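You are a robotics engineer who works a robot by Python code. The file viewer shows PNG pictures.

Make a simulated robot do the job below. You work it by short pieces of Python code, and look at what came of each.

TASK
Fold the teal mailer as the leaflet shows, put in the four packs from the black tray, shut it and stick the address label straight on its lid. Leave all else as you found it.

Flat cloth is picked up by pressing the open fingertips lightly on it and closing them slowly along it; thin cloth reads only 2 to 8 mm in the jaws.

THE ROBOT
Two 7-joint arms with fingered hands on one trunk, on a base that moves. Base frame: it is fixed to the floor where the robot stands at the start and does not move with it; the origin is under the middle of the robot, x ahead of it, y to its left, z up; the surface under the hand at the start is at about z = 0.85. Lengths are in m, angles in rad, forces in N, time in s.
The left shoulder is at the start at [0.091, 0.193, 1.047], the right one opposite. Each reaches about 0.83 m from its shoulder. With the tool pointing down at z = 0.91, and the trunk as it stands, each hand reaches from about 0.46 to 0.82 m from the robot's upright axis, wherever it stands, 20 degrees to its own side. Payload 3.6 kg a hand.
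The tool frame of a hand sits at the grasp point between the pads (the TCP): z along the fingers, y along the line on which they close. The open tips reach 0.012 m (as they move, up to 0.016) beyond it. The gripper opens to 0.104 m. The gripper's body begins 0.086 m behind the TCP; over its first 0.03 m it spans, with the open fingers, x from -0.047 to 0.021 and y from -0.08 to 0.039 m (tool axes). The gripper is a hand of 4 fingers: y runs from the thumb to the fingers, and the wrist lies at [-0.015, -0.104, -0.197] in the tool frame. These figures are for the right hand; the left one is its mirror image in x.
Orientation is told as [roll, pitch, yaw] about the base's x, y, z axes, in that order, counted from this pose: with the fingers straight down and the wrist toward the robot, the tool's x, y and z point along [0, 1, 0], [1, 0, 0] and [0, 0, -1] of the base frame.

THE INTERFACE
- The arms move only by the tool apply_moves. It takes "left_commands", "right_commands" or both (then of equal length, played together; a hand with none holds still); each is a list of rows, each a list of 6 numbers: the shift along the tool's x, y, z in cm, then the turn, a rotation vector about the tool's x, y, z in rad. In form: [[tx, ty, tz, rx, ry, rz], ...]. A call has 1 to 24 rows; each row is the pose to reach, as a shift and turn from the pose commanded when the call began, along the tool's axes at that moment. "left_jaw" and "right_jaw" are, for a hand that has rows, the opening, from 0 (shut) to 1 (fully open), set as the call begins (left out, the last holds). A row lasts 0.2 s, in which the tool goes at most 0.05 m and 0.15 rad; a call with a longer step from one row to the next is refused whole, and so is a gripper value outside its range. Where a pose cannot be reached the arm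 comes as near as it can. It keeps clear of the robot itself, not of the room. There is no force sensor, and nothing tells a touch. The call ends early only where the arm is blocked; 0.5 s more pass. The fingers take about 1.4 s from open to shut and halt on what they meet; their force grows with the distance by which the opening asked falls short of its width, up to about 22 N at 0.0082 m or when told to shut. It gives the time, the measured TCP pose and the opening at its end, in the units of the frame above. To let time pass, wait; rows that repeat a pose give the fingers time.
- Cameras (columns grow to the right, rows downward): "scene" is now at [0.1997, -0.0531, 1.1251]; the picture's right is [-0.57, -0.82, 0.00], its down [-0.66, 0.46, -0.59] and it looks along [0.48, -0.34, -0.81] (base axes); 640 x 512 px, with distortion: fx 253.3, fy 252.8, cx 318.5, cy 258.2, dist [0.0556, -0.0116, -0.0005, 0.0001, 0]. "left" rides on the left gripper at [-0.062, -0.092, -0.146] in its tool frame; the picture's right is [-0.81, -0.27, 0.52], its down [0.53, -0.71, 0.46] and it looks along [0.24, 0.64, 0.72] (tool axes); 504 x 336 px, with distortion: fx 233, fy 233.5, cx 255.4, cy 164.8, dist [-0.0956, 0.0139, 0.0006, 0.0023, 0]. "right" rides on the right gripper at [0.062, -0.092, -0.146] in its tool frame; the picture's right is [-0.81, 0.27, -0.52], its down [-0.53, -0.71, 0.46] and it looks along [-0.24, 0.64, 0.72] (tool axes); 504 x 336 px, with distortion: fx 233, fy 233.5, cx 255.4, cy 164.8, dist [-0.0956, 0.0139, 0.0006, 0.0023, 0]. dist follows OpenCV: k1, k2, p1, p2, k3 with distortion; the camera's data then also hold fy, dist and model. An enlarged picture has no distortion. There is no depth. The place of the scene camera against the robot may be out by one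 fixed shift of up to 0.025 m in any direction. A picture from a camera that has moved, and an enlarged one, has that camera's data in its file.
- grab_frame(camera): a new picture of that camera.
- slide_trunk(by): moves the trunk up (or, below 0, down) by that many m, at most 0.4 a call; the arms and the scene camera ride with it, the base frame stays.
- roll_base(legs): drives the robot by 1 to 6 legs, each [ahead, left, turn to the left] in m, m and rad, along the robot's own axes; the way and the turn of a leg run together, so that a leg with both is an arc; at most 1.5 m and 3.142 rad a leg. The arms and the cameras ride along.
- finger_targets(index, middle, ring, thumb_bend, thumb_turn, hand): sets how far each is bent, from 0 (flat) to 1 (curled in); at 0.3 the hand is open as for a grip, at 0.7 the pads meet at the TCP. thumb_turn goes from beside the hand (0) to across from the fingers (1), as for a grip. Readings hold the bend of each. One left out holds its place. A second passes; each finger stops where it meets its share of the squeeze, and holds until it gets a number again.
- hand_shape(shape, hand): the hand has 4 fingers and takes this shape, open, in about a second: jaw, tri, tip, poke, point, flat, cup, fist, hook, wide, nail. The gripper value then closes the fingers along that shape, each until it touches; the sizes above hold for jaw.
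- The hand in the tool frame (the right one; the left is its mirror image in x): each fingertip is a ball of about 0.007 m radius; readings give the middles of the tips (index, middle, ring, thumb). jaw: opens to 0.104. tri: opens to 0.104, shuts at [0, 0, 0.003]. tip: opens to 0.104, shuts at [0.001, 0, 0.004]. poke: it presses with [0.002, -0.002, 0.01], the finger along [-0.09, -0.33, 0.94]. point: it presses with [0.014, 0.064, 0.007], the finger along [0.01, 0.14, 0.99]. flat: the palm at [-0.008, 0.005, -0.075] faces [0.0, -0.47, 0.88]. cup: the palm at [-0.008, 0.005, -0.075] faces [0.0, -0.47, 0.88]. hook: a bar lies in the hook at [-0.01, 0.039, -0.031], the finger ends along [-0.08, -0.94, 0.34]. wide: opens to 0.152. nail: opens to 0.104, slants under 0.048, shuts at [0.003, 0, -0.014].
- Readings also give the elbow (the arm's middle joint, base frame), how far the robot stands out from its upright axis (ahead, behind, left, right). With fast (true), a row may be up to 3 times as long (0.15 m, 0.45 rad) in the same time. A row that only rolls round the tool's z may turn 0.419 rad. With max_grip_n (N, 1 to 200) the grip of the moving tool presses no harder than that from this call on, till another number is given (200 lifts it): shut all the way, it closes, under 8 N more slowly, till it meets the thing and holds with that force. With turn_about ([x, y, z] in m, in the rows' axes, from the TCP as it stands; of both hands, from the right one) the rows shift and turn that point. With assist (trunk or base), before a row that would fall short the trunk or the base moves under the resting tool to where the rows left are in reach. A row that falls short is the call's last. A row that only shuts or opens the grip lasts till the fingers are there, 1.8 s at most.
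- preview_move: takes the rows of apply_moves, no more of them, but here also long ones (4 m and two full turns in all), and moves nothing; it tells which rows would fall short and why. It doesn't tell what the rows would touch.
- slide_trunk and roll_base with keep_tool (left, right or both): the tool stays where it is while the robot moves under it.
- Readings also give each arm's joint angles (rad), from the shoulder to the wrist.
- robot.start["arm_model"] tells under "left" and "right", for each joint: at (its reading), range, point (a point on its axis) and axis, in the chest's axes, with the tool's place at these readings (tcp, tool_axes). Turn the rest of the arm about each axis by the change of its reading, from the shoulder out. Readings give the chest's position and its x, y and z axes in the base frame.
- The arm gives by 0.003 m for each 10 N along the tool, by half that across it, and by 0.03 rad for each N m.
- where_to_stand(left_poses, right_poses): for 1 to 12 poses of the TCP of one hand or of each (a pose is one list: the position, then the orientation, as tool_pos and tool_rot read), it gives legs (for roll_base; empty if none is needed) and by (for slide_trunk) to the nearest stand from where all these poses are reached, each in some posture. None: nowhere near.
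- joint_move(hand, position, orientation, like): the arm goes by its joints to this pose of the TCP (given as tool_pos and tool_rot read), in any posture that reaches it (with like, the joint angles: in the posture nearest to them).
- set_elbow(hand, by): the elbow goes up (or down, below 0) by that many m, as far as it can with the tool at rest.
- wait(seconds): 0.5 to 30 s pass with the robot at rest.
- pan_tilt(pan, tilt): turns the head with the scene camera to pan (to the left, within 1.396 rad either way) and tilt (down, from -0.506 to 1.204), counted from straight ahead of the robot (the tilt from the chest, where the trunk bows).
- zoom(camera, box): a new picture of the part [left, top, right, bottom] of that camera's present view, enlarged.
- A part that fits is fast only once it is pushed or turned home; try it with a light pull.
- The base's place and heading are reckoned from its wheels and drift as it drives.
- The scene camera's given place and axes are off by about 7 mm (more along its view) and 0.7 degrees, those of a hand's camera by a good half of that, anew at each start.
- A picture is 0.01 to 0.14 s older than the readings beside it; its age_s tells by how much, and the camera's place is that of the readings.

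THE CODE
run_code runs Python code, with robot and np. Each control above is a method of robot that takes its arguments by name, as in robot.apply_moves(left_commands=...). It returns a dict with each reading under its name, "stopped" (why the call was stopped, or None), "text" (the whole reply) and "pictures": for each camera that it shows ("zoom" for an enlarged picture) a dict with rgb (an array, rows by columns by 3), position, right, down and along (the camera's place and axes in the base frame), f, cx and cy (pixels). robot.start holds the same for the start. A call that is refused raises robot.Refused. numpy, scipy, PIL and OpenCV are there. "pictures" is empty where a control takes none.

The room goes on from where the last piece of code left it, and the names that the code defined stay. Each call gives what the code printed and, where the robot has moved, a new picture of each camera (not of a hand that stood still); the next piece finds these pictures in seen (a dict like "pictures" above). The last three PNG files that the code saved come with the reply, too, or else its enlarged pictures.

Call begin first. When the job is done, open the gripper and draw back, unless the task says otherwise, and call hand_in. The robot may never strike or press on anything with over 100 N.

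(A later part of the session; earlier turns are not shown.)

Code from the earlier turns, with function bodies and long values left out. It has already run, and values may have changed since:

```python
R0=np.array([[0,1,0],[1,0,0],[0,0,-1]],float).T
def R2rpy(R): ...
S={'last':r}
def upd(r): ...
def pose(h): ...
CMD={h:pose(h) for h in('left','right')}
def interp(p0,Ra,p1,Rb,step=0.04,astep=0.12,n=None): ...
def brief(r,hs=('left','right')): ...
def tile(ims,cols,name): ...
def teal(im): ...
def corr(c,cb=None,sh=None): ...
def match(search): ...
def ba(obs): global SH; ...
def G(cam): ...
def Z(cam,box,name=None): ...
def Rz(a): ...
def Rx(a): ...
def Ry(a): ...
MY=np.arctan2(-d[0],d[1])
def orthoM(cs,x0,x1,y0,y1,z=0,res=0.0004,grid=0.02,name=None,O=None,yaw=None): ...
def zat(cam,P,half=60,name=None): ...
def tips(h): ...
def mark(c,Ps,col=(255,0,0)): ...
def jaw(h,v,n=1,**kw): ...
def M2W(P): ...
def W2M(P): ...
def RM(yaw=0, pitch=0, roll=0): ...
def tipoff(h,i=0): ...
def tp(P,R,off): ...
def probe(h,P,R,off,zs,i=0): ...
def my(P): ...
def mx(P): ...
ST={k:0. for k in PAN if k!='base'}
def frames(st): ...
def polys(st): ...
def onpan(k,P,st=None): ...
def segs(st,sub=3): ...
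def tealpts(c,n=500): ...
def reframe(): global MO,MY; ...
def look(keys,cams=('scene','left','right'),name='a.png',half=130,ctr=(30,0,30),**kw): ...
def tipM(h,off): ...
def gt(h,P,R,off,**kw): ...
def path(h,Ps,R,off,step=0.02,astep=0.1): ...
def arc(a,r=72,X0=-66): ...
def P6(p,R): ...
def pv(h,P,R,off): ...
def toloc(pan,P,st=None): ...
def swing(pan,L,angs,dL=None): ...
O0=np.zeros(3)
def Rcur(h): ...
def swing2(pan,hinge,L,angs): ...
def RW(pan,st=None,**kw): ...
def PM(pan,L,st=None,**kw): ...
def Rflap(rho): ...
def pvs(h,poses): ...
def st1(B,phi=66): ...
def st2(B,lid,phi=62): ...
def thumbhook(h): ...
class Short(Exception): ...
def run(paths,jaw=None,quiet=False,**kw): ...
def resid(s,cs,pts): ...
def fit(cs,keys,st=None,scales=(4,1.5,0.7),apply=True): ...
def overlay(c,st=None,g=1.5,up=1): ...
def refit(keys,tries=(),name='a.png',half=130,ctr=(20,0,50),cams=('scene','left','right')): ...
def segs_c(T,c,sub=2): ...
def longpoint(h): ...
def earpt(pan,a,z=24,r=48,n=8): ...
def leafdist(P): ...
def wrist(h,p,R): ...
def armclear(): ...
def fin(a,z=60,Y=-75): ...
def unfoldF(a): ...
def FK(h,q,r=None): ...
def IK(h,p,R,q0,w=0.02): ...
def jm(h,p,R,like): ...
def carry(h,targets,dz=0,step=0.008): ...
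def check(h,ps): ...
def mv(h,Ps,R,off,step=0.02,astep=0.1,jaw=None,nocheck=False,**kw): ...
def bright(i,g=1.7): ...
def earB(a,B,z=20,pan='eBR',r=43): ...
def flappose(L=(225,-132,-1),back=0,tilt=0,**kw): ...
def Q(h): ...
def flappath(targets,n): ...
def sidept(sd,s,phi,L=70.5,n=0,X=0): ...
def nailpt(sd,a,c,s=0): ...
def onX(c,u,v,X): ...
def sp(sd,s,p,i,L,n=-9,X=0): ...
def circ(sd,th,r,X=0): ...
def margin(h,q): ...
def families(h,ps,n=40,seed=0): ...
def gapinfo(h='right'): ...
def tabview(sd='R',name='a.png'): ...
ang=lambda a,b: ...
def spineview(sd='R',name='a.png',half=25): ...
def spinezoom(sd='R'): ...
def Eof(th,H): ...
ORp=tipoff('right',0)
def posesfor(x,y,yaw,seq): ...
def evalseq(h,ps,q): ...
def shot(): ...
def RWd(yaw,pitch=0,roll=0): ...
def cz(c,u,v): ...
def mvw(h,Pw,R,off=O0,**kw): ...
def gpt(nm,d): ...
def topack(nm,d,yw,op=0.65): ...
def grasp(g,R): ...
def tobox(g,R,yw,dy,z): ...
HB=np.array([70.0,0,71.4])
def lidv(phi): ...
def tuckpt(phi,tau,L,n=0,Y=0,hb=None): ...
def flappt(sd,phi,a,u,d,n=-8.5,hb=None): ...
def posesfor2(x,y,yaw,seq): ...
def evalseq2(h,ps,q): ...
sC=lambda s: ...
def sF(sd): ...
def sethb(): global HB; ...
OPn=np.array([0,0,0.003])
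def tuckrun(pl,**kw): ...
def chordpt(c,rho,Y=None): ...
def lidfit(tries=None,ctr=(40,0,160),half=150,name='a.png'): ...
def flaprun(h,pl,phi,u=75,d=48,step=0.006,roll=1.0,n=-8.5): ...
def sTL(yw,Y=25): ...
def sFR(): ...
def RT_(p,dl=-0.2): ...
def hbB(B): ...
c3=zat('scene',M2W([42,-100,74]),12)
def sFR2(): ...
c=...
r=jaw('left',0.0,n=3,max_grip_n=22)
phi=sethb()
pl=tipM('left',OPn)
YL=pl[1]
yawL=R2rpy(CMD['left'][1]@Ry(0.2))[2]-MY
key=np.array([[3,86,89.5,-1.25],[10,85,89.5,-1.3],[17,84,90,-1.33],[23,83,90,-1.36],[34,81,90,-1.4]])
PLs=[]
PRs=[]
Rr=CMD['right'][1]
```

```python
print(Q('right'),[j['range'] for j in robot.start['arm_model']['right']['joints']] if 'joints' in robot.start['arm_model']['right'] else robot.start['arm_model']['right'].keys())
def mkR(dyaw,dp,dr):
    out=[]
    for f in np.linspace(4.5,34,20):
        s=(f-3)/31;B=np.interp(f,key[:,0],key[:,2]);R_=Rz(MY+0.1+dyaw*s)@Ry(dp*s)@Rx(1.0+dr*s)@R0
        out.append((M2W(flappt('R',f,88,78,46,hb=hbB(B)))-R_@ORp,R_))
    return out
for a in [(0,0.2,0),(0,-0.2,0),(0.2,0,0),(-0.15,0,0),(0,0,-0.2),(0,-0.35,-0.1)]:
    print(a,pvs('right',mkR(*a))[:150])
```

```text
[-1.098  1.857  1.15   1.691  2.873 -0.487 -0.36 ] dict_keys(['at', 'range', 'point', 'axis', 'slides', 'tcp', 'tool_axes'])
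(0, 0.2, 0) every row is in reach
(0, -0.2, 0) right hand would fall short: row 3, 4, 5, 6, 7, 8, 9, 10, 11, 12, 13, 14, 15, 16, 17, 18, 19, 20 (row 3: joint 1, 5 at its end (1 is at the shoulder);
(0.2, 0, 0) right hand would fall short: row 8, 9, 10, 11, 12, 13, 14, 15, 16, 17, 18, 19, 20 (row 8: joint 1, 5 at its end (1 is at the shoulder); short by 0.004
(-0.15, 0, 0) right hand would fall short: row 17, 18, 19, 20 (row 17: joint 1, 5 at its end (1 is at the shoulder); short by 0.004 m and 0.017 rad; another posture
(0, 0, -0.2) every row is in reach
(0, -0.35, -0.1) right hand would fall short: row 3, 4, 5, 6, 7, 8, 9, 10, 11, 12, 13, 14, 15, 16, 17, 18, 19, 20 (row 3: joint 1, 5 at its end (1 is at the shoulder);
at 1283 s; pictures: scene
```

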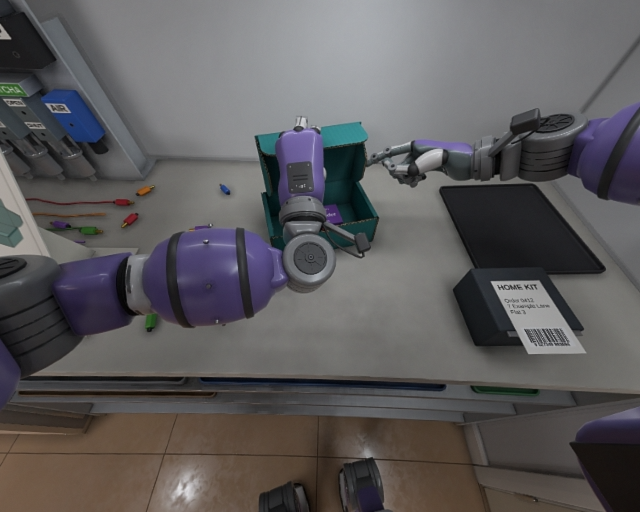

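```python
PRs=mkR(0,0.22,-0.05);check('right',PRs)
run({'left':PLs[:9],'right':PRs[:9]})
jaw('left',0.0,n=1,max_grip_n=10)
run({'left':PLs[9:15],'right':PRs[9:15]})
ST.update(B=90,lid=25,tuck=83)
refit(['x','y','yaw','B','lid','tuck','dR','dL'],[{'lid':[-9,-6,-3,0,3],'tuck':[-4,0,4,8]},{'x':[-6,-3,0,3],'y':[-3,0,3]}],half=150,ctr=(0,-10,110))
c=zat('scene',M2W([35,-100,80]),25);c3=zat('scene',M2W([35,100,80]),25);tile([bright(c3,2.5),bright(c,2.5)],2,'b.png')
```

```text
left at [-22.7  11.1 189.2]
right at [ -62.5 -120.2  126.6]
left at [-40.5  10.5 175.2]
right at [ -71.8 -119.2  120.2]
x=654.7(0.2) y=-102.7(0.1) yaw=1.0(0.1) B=93.5(0.4) lid=22.1(0.5) tuck=81.3(0.3) dR=95.3(0.2) dL=102.4(0.3) inl 0.43
at 1288 s; pictures: scene, right, left, a.png, b.png
```

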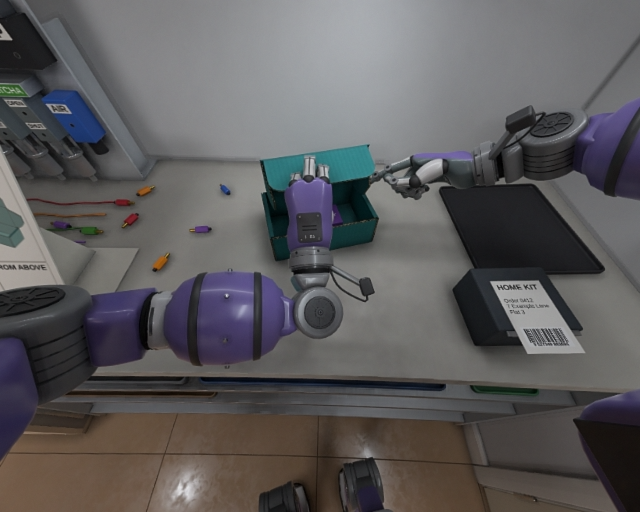

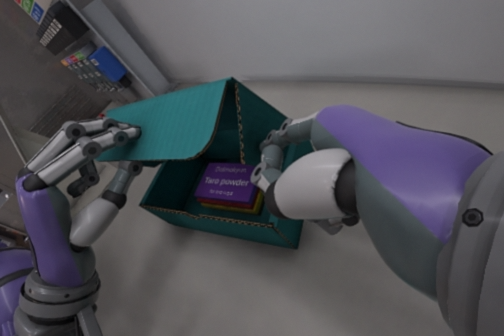

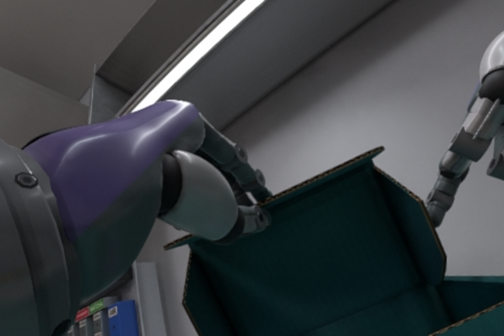

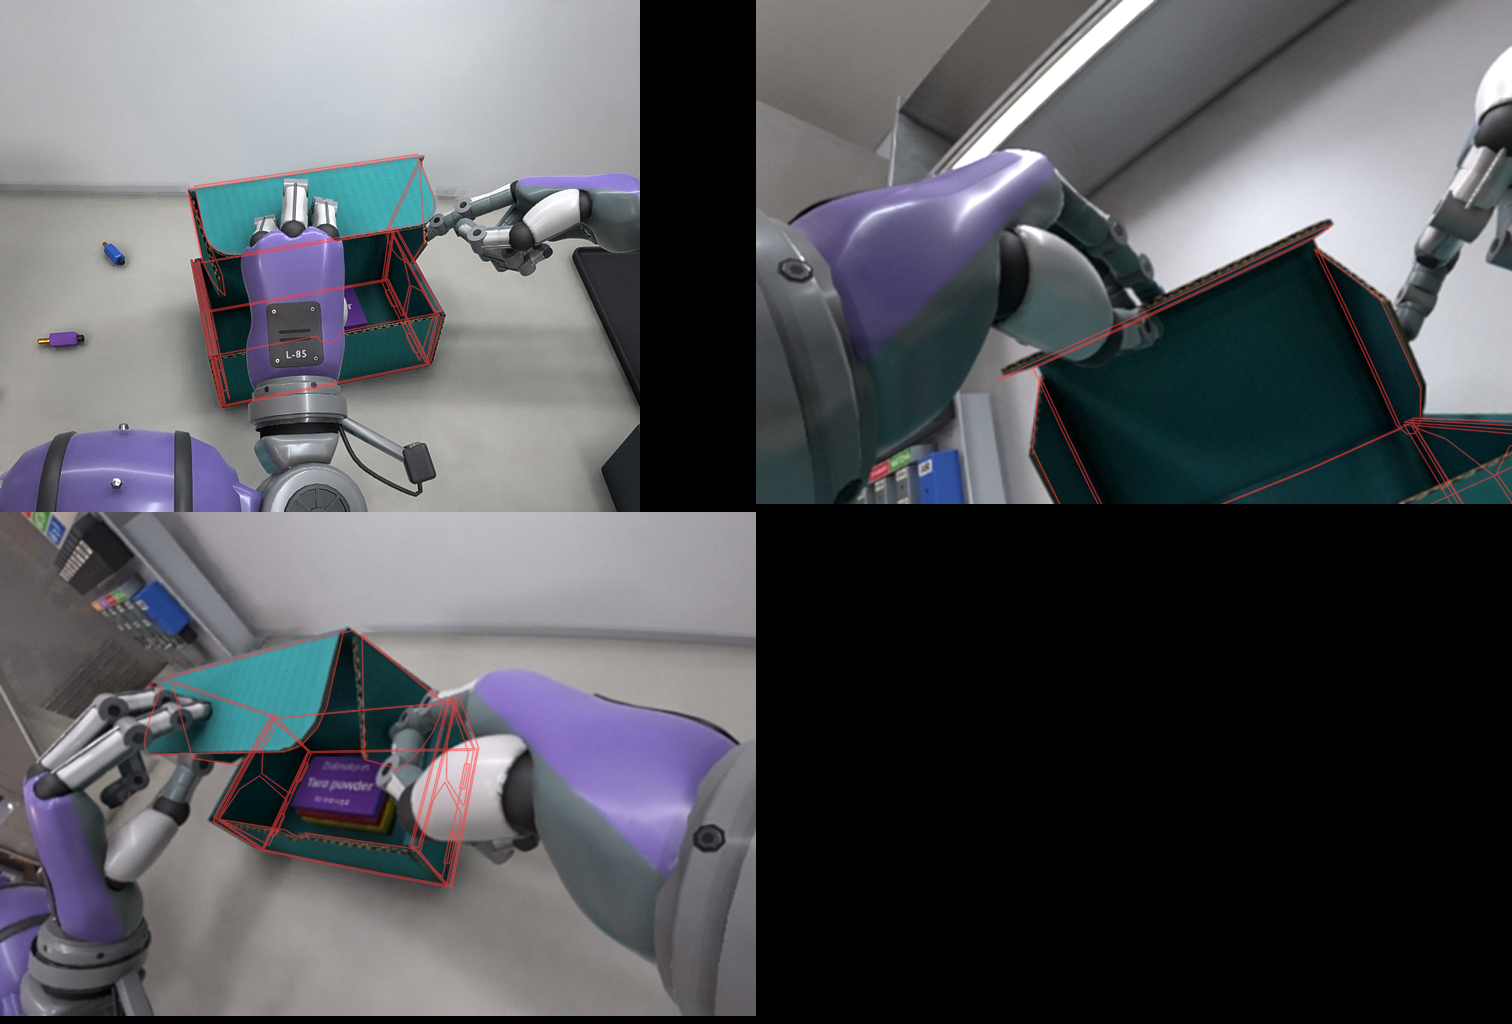

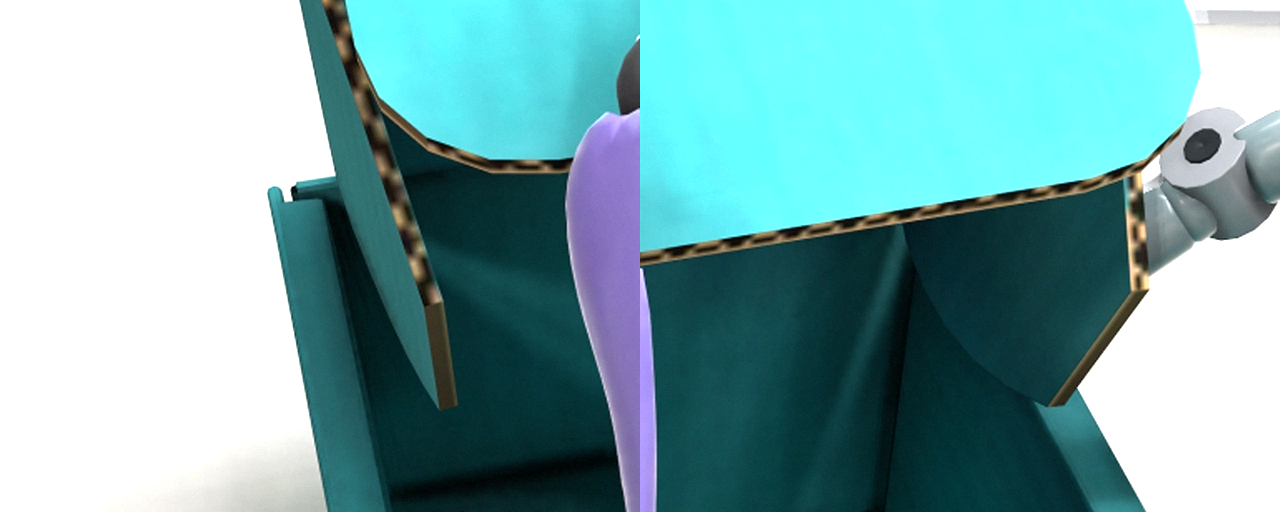

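```python
run({'left':PLs[15:],'right':PRs[15:]});brief(S['last'])
ST.update(B=92,lid=31,tuck=80)
refit(['x','y','yaw','B','lid','tuck','dR','dL'],[{'lid':[-6,-3,0,3],'tuck':[-4,0,4,8]},{'x':[-6,-3,0,3],'y':[-3,0,3]}],half=150,ctr=(0,-10,110))
print(W2M(tips('left')).round(1),W2M(tips('right')).round(1))
```

```text
left at [-53.3  12.7 160.1]
right at [ -77.5 -119.9  112.9]
left pos [ 0.6022 -0.0896  1.0106] rot [-0.226 -1.418  0.044] gap 0.0013 elbow [0.4042, 0.2354, 1.0204] q [1.417, 0.227, -1.826, 1.747, -1.154, -1.63, 1.841]
right pos [ 0.5791 -0.2224  0.9634] rot [0.953 0.219 0.106] gap 0.0961 elbow [0.268, -0.4859, 1.2041] q [-0.967, 1.866, 0.998, 1.717, 2.616, -0.555, -0.003]
x=659.4(0.2) y=-103.0(0.2) yaw=0.1(0.1) B=92.7(0.3) lid=32.7(0.4) tuck=86.0(0.3) dR=94.6(0.2) dL=101.1(0.3) inl 0.40
[[ -49.1    2.3  168.3]
 [ -45.3   19.7  171. ]
 [-112.6   49.8  165.5]
 [ -52.    11.7  152.9]] [[ -15.9 -106.5  110.3]
 [ -73.2 -172.7  139.3]
 [ -77.8 -184.9  130.3]
 [ -41.  -128.4  135.1]]
at 1290 s; pictures: scene, right, left, a.png
```

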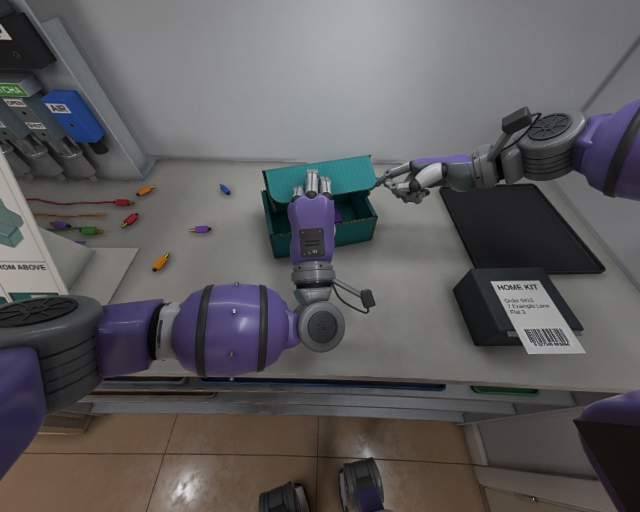

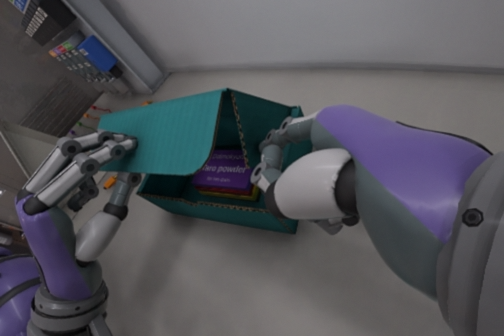

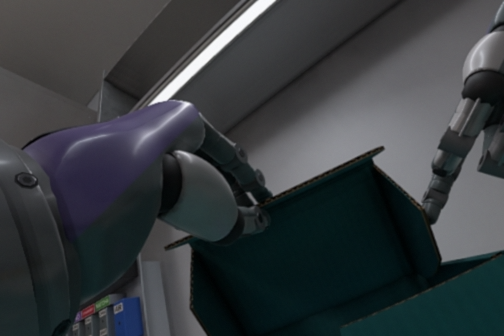

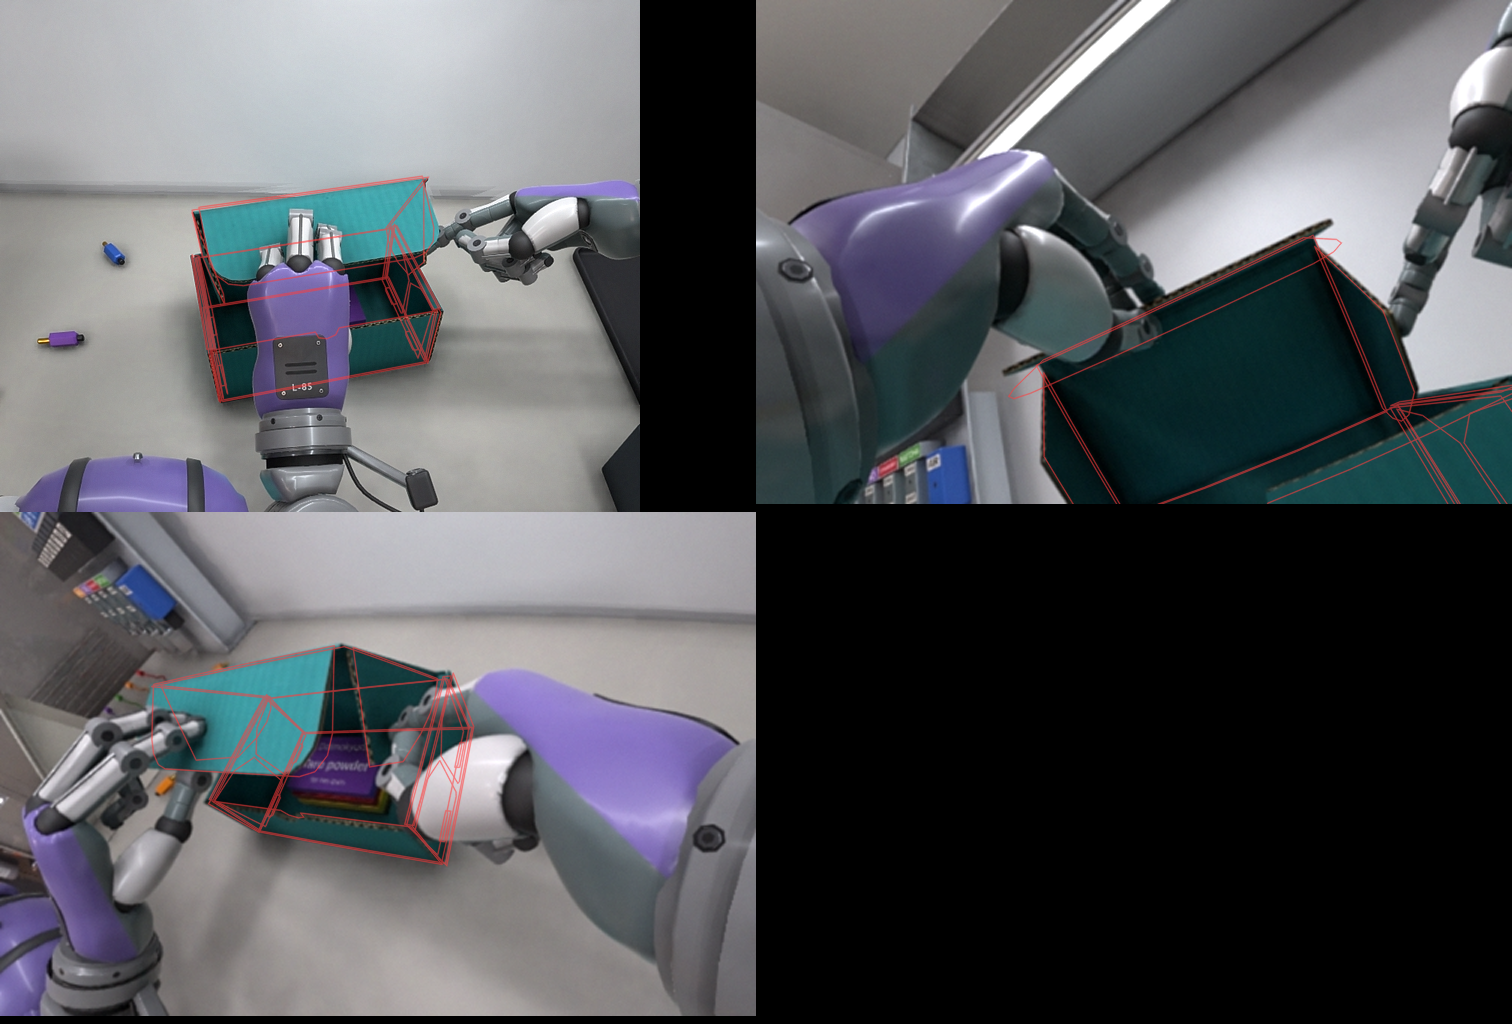

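```python
pr=tipM('right',ORp)
mv('right',[pr+[2,-20,5],pr+[0,-60,45]],CMD['right'][1],ORp,step=0.008)
ST.update(x=657,B=92,lid=32,tuck=78,dR=87)
refit(['x','y','yaw','B','lid','tuck','dR'],[{'lid':[-3,0,3],'tuck':[-4,0,4]},{'x':[-3,0,3]}],half=150,ctr=(0,-10,110))
def lidpt(phi,u,n=-8.5,Y=0,hb=None):
    e,m=lidv(phi);return (HB if hb is None else hb)+u*e+n*m+np.array([0,Y,0])
def strad(phi,tau,uF,L,Y,hb=None):
    f=lidpt(phi,uF,-8.5,Y,hb);t=tuckpt(phi,tau,L,-8.5,Y,hb);d=f-t
    return (f+t)/2,-np.arctan2(d[2],d[0]),np.linalg.norm(d)-14,f,t
seq=[]
for f,t in [(35,76),(45,80),(55,100),(60,104),(66,101),(80,95),(90,90)]:
    c,p,g,_,_=strad(f,t,65,45,-40,hbB(90));print(f,t,c.round(1),round(p,2),round(g,1));seq.append((c,0,p,0,O0))
seq=[([20,-140,230],0.1,0.3,0.4,O0),(seq[0][0]+[20,0,50],0,0.42,0,O0)]+seq
for k in range(len(seq)): print(evalseq2('right',posesfor2(657,-103,0.5,seq[:k+1]),Q('right')))
```

```text
right pt [ -15.6 -166.   156.4] aim [ -15.5 -166.6  155.6] aerr 0.004 t 1292.5
x=659.7(0.2) y=-102.8(0.1) yaw=0.3(0.1) B=89.9(0.2) lid=37.5(0.3) tuck=83.4(0.4) dR=89.1(0.2) inl 0.45
35 76 [ -8.5 -40.  149.1] 0.41 82.6
45 80 [-20.3 -40.  133.5] 0.21 80.8
55 100 [-24.2 -40.  111.9] -0.09 70.0
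60 104 [-26.  -40.  103.1] -0.2 67.5
66 101 [-29.9 -40.   93.8] -0.29 69.4
80 95 [-34.7 -40.   70.4] -0.5 72.9
90 90 [-35.  -40.   53.3] -0.64 75.7
m 0.23 e 0.000 prn 0.376 wd 0.52-0.52 z 1.28
m 0.01 e 0.017 prn 0.321 wd 0.51-0.52 z 1.25
m 0.01 e 0.017 prn 0.300 wd 0.49-0.52 z 1.22
m 0.01 e 0.017 prn 0.286 wd 0.43-0.52 z 1.20
m 0.01 e 0.017 prn 0.248 wd 0.37-0.52 z 1.15
m 0.01 e 0.017 prn 0.234 wd 0.35-0.52 z 1.13
m 0.01 e 0.017 prn 0.220 wd 0.34-0.52 z 1.10
m 0.01 e 0.017 prn 0.182 wd 0.34-0.52 z 1.04
m 0.01 e 0.017 prn 0.158 wd 0.34-0.52 z 1.00
at 1293 s; pictures: scene, right, a.png
```

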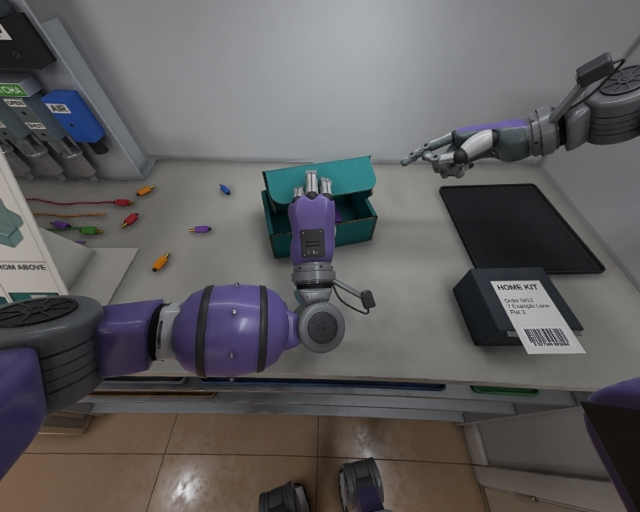

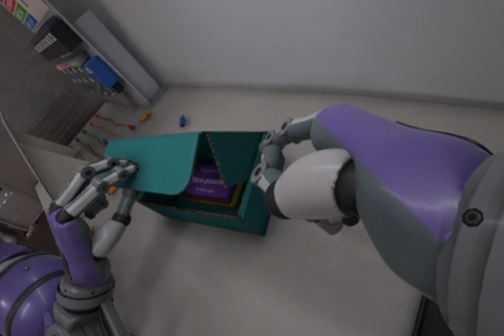

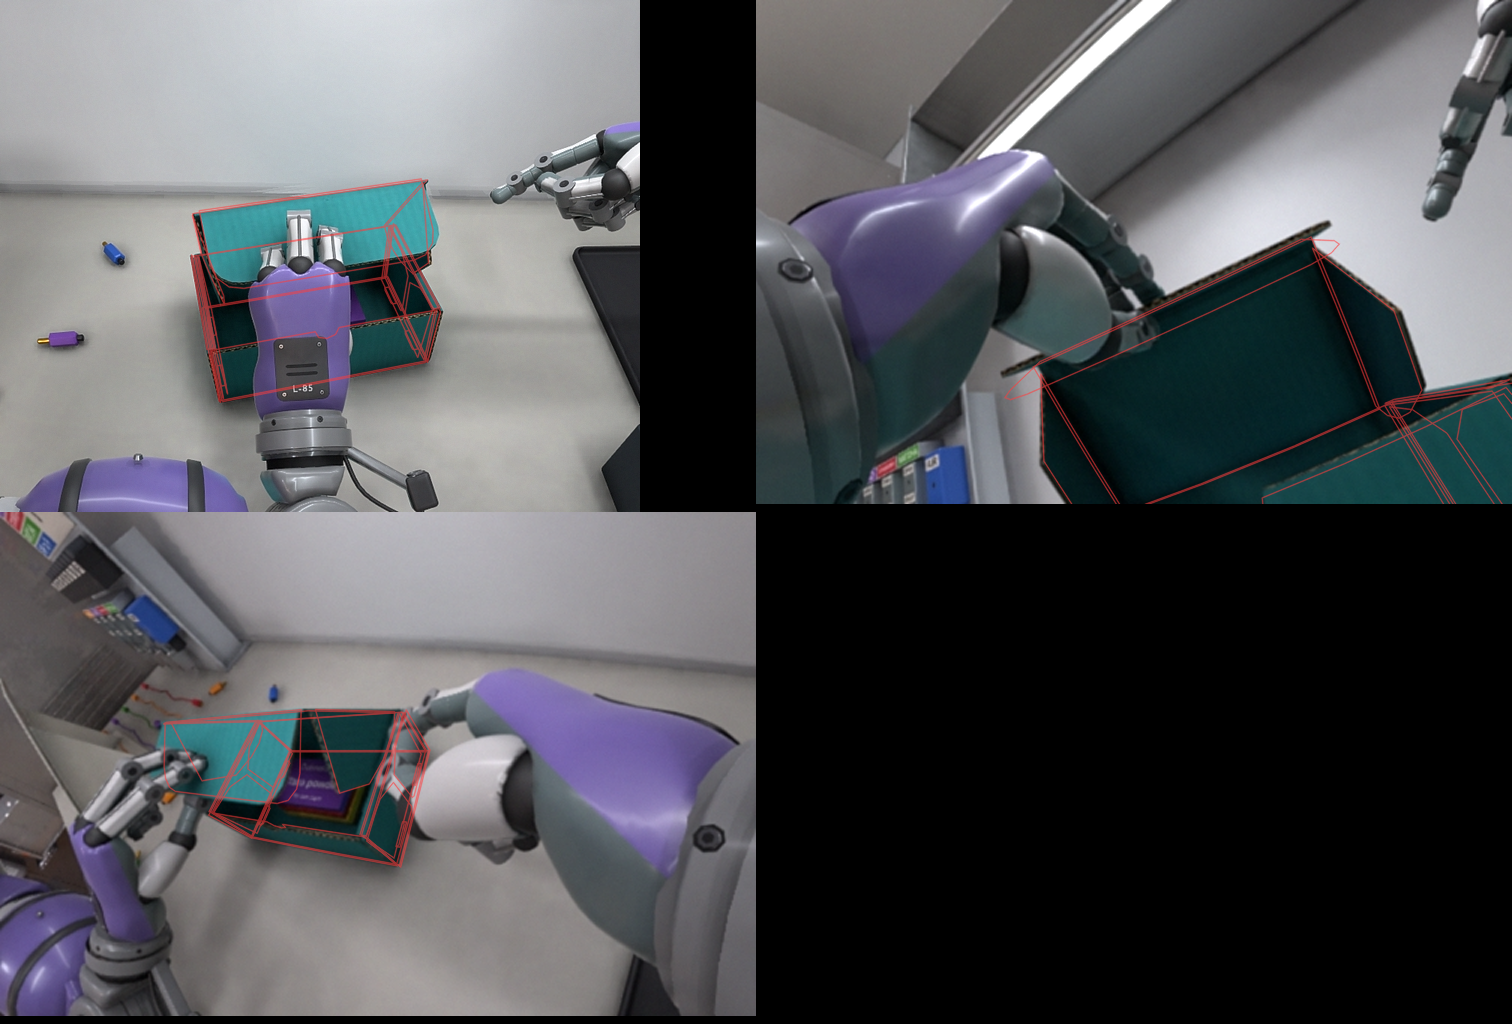

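```python
print(np.array(robot.start['arm_model']['right']['range']).round(2).tolist()); print(Q('right'))
for q0 in [Q('right'),np.array([-0.11,1.71,0.621,2.152,1.157,-0.616,0.648]),np.array([0.682,1.557,-0.6,1.778,2.766,-0.616,-0.353])]:
  for yw,rl in [(0,0),(0,0.25)]:
    s=[([20,-140,230],0.1,0.25,0.5,O0),([10,-40,195],yw,0.3,rl,O0),([-8,-40,149],yw,0.35,rl,O0),([-20,-40,133],yw,0.2,rl,O0),([-26,-40,103],yw,-0.2,rl,O0)]
    q=q0;print('--',yw,rl)
    for p,R in posesfor2(657,-103,0.5,s):
        q,e=IK('right',p,R,q);print(q.round(2),round(e,4),round(margin('right',q),2))
```

```text
[[-1.15, 2.97], [-0.4, 2.57], [-2.57, 2.57], [0.03, 2.51], [-2.86, 2.86], [-2.01, 2.01], [-3.0, 3.0]]
[-0.852  1.777  1.018  1.606  2.592 -0.798  0.012]
-- 0 0
[-0.6   2.27  0.91  1.31  2.33 -0.95  0.28] 0.0003 0.3
[-0.7   2.56  1.11  1.49  1.68 -1.16  0.86] 0.0008 0.01
[-0.76  2.54  1.08  1.55  1.65 -1.12  0.91] 0.0001 0.02
[-0.75  2.46  1.04  1.77  1.39 -1.02  1.14] 0.0004 0.11
[-0.94  2.31  1.09  2.1   0.58 -1.09  1.64] 0.0009 0.21
-- 0 0.25
[-0.6   2.27  0.91  1.31  2.33 -0.95  0.28] 0.0003 0.3
[-0.52  2.56  0.77  1.51  2.08 -0.82  0.76] 0.0006 0.01
[-0.57  2.55  0.73  1.57  2.05 -0.75  0.8 ] 0.0001 0.02
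[-0.49  2.53  0.6   1.78  1.73 -0.52  1.1 ] 0.0009 0.04
[-0.87  2.2   0.96  2.09  0.51 -0.76  1.79] 0.0018 0.29
-- 0 0
[-0.69  2.23  1.07  1.31  2.21 -1.    0.33] 0.0014 0.33
[-0.7   2.56  1.11  1.49  1.68 -1.17  0.86] 0.0005 0.01
[-0.76  2.54  1.08  1.55  1.65 -1.12  0.91] 0.0001 0.03
[-0.75  2.46  1.04  1.77  1.39 -1.02  1.14] 0.0004 0.11
[-0.94  2.31  1.09  2.1   0.58 -1.09  1.64] 0.0009 0.21
-- 0 0.25
[-0.69  2.23  1.07  1.31  2.21 -1.    0.33] 0.0014 0.33
[-0.6   2.49  0.92  1.51  1.94 -0.91  0.81] 0.0005 0.07
[-0.66  2.48  0.88  1.57  1.91 -0.85  0.85] 0.0001 0.08
[-0.62  2.41  0.82  1.78  1.59 -0.69  1.12] 0.0007 0.16
[-0.95  2.17  1.06  2.09  0.54 -0.79  1.71] 0.0015 0.2
-- 0 0
[ 1.83  0.91 -1.04  1.31  1.64 -1.39  0.48] 0.0008 0.62
[ 1.96  0.62 -1.29  1.49  1.25 -1.59  0.81] 0.0003 0.42
[ 1.89  0.65 -1.32  1.55  1.24 -1.55  0.85] 0.0001 0.46
[ 1.82  0.75 -1.33  1.77  1.09 -1.46  0.99] 0.0002 0.54
[ 1.63  0.89 -1.37  2.1   0.52 -1.31  1.28] 0.0006 0.41
-- 0 0.25
[ 1.83  0.91 -1.04  1.31  1.64 -1.39  0.48] 0.0008 0.62
[ 1.88  0.72 -1.19  1.51  1.36 -1.46  0.86] 0.0002 0.55
[ 1.8   0.75 -1.22  1.57  1.35 -1.41  0.89] 0.0001 0.6
[ 1.73  0.86 -1.22  1.78  1.19 -1.28  1.  ] 0.0002 0.72
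[ 1.47  1.   -1.2   2.09  0.6  -1.02  1.26] 0.0007 0.42
at 1293 s; pictures: none, as the robot has not moved
```

```python
ST.update(x=659,B=90,lid=37,tuck=74);reframe();sethb()
mv('right',[[10,-200,235]],RM(0.1,0.22,0.7),O0,step=0.025);print(Q('right'))
p,R=CMD['right'];q1=Q('right')
qs=[]
for q0 in [np.array([1.2,1.3,-1.0,1.4,2.3,-1.0,0.1]),np.array([1.83,0.91,-1.04,1.31,1.64,-1.39,0.48])]:
    q,e=IK('right',p,R,q0);print(q.round(2),e,margin('right',q));qs.append(q)
    tr=[FK('right',q1+(q-q1)*s) for s in np.linspace(0,1,11)]
    print(np.array([np.r_[W2M(t[0]),t[2][3]*1000] for t in tr]).round(0))
```

```text
right pt [   9.3 -198.4  235.5] aim [  10 -200  235] aerr 0.005 t 1294.1
[-0.709  2.117  1.031  1.183  2.48  -1.049  0.096]
[ 1.8   1.03 -1.05  1.18  1.9  -1.33  0.3 ] 0.00043448214223850524 0.6789285835302801
[[  10. -198.  235.  325. -445. 1262.]
 [ -12. -282.  265.  283. -465. 1279.]
 [ -44. -351.  279.  241. -481. 1279.]
 [ -77. -399.  274.  207. -493. 1263.]
 [-101. -424.  253.  186. -501. 1236.]
 [-108. -423.  225.  181. -503. 1204.]
 [ -98. -400.  199.  192. -501. 1174.]
 [ -74. -359.  184.  218. -494. 1151.]
 [ -44. -307.  186.  255. -482. 1143.]
 [ -14. -252.  203.  295. -466. 1151.]
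 [  10. -200.  235.  333. -446. 1177.]]
[ 1.74  1.01 -0.93  1.18  1.84 -1.37  0.32] 0.00015147983287986904 0.6365574122096427
[[  10. -198.  235.  325. -445. 1262.]
 [ -12. -282.  265.  283. -465. 1278.]
 [ -44. -350.  279.  242. -482. 1278.]
 [ -78. -399.  275.  208. -494. 1261.]
 [-102. -424.  254.  187. -501. 1234.]
 [-110. -424.  226.  181. -504. 1201.]
 [-100. -402.  200.  192. -501. 1170.]
 [ -77. -362.  185.  218. -493. 1147.]
 [ -46. -311.  186.  255. -480. 1137.]
 [ -15. -254.  203.  296. -463. 1143.]
 [  10. -200.  235.  336. -443. 1167.]]
at 1294 s; pictures: scene, right
```

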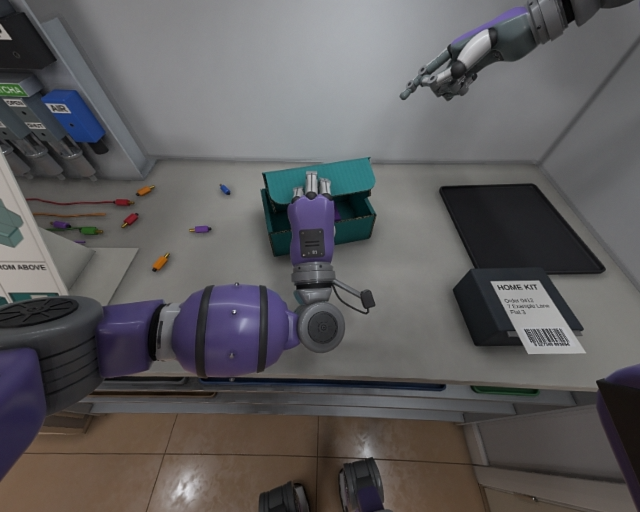

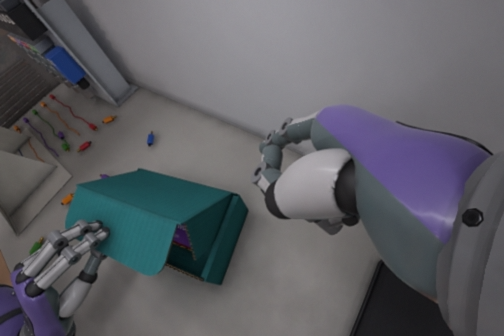

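```python
p2=np.array([0.61,-0.28,1.10]);R2=RWd(0.3,-0.4)
ps=interp(*CMD['right'],p2,R2,0.025,0.1);check('right',ps);run({'right':ps});q1=Q('right');print(q1)
for q0 in [np.array([1.0,1.4,-0.5,2.15,1.0,-0.7,0.7]),np.array([1.5,1.3,-1.0,2.15,1.0,-0.8,0.7])]:
    q,e=IK('right',p2,R2,q0);print(q.round(2),e,margin('right',q));qs.append(q)
    tr=[FK('right',q1+(q-q1)*s) for s in np.linspace(0,1,7)]
    print(np.array([np.r_[W2M(t[0]),t[2][3]*1000,t[2][5]*1000] for t in tr]).round(0))
```

```text
right at [ -50.1 -175.9  250.2]
[-0.286  1.686  0.822  2.149  1.162 -0.651  0.628]
[ 1.13  1.4  -0.47  2.15  1.15 -0.86  0.49] 0.00031829064966000645 0.36439308811601645
[[ -50. -176.  251.  205. -499. 1230.  449. -345. 1242.]
 [ -54. -199.  252.  191. -502. 1222.  442. -358. 1244.]
 [ -58. -213.  252.  182. -503. 1211.  436. -368. 1243.]
 [ -59. -217.  249.  181. -504. 1197.  434. -371. 1240.]
 [ -58. -211.  247.  186. -503. 1183.  436. -369. 1238.]
 [ -55. -197.  247.  197. -500. 1172.  442. -360. 1238.]
 [ -50. -177.  249.  214. -497. 1166.  449. -345. 1241.]]
[ 1.56  1.47 -0.95  2.15  1.16 -0.78  0.54] 0.00019709307000288784 0.3644237500487626
[[ -50. -176.  251.  205. -499. 1230.  449. -345. 1242.]
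 [ -54. -198.  252.  191. -501. 1226.  442. -358. 1244.]
 [ -58. -211.  251.  182. -503. 1217.  437. -367. 1242.]
 [ -59. -213.  249.  180. -504. 1206.  435. -370. 1239.]
 [ -57. -207.  247.  185. -503. 1197.  437. -367. 1237.]
 [ -54. -193.  247.  196. -502. 1191.  443. -358. 1237.]
 [ -50. -177.  249.  209. -499. 1191.  449. -345. 1241.]]
at 1296 s; pictures: scene, right
```

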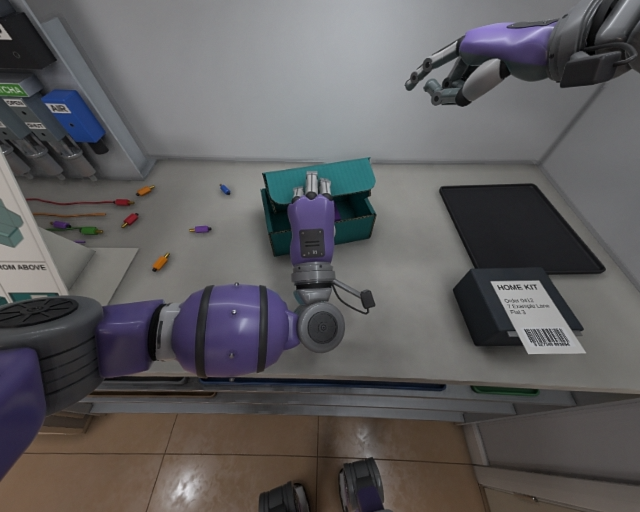

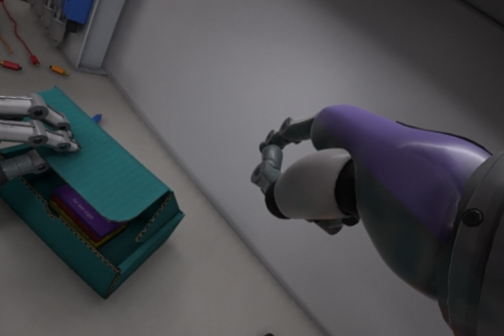

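```python
q,e=IK('right',p2,R2,np.array([1.35,1.42,-0.7,2.15,1.15,-0.83,0.5]));jm('right',p2,R2,q)
upd(robot.hand_shape(shape='jaw',hand='right'));r=jaw('right',0.85,n=3);print(r['right_fingertips'],r['right_finger_gap'])
mv('right',[[0,-130,240],[8,-45,205]],[RM(0.1,0.1,0.15),RM(0,0.36,0.05)],O0,step=0.02,astep=0.1);brief(S['last'])
ST.update(tuck=74)
refit(['x','y','yaw','B','lid','tuck','dR'],[{'lid':[-3,0,3],'tuck':[-4,0,4]},{'x':[-3,0,3]}],half=150,ctr=(0,-10,130))
```

```text
right pos [ 0.6098 -0.2806  1.0998] rot [ 0.002 -0.398  0.295] gap 0.0 elbow [0.2045, -0.4982, 1.2144] q [-0.335, 1.67, 0.937, 2.155, 1.201, -0.702, 0.597]
[[0.0058, 0.051, 0.0043], [-0.011, 0.0507, 0.0042], [-0.0272, 0.0521, -0.0001], [0.0004, -0.0522, 0.0024]] 0.0885
right pt [  7.3 -45.6 206.9] aim [  8 -45 205] aerr 0.006 t 1305.0
left pos [ 0.6039 -0.0915  1.008 ] rot [-0.205 -1.405  0.026] gap 0.0007 elbow [0.4105, 0.2353, 1.0186] q [1.47, 0.227, -1.845, 1.782, -1.115, -1.655, 1.826]
right pos [ 0.6666 -0.1483  1.0574] rot [0.05  0.363 0.011] gap 0.0883 elbow [0.4038, -0.3393, 1.3077] q [-0.627, 2.564, 1.072, 1.422, 1.841, -1.192, 0.768]
x=667.6(0.3) y=-101.7(0.1) yaw=0.3(0.1) B=86.5(0.3) lid=47.5(0.3) tuck=58.8(0.2) dR=89.9(0.3) inl 0.52
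at 1305 s; pictures: scene, right, a.png
```

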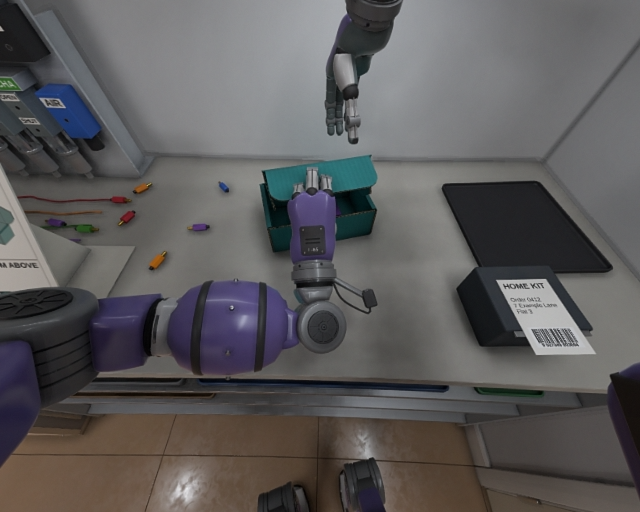

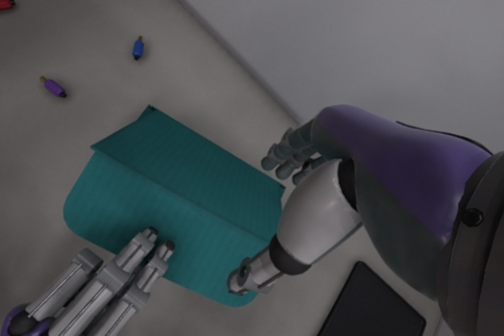

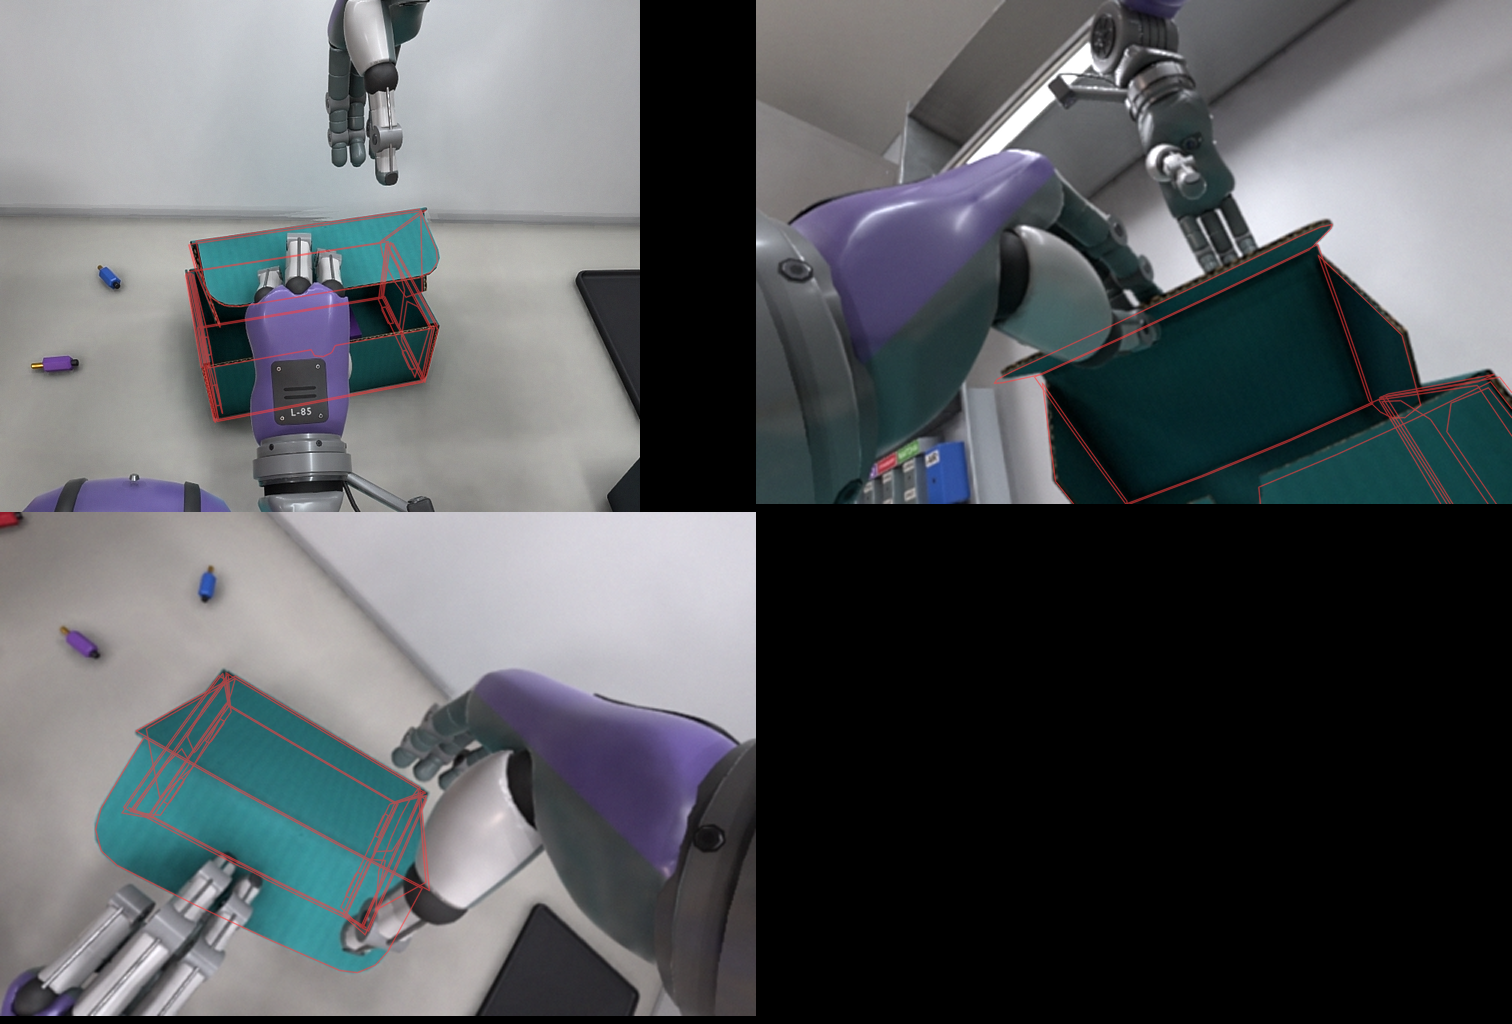

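```python
reframe();phi=sethb();print(phi,HB,S['last'].get('chest_position',None),[k for k in S['last'] if 'chest' in k])
OJ=np.array([0,-0.0005,0.003])
c,pt,g,f,t=strad(phi,59,65,47,-40);print(c,pt,g,f,t)
OFi=np.array([0,0.051,0.0043])
Rr=RM(0,0.38,0.0)
mv('right',[f+[6,0,25],f+[0,0,0.0]],Rr,OFi,step=0.008);print(W2M(tips('right')).round(1))
mv('right',[lidpt(phi,65,-6,-40)],Rr,OFi,step=0.003);print(W2M(tips('right')).round(1))
refit(['x','y','yaw','B','lid','tuck'],[{'lid':[-3,0,3],'tuck':[-4,0,4]},{'x':[-3,0,3]}],half=150,ctr=(0,-10,130))
```

```text
44.022717105082165 [70.3639  0.     71.3685] None ['chest position', 'chest axes']
[-17.6691 -40.     142.7368] 0.3651441791204901 90.86075548880301 [ 31.3046 -40.     124.0147] [-66.6429 -40.     161.4588]
right pt [ 31.5 -39.2 127.1] aim [ 31.3 -40.  124. ] aerr 0.010 t 1307.3
[[ 31.5 -33.4 127.1]
 [ 31.2 -50.2 127.3]
 [ 34.1 -66.4 130.7]
 [-64.  -39.1 166.3]]
right pt [ 31.7 -39.  124.9] aim [ 29.5 -40.  122.3] aerr 0.013 t 1308.0
[[ 31.7 -33.2 124.9]
 [ 32.9 -50.6 124.7]
 [ 34.4 -66.2 128.6]
 [-64.9 -39.1 163.3]]
x=671.2(0.3) y=-101.9(0.1) yaw=0.1(0.1) B=89.6(0.3) lid=45.0(0.3) tuck=57.1(0.2) inl 0.49
at 1308 s; pictures: scene, right, a.png
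```

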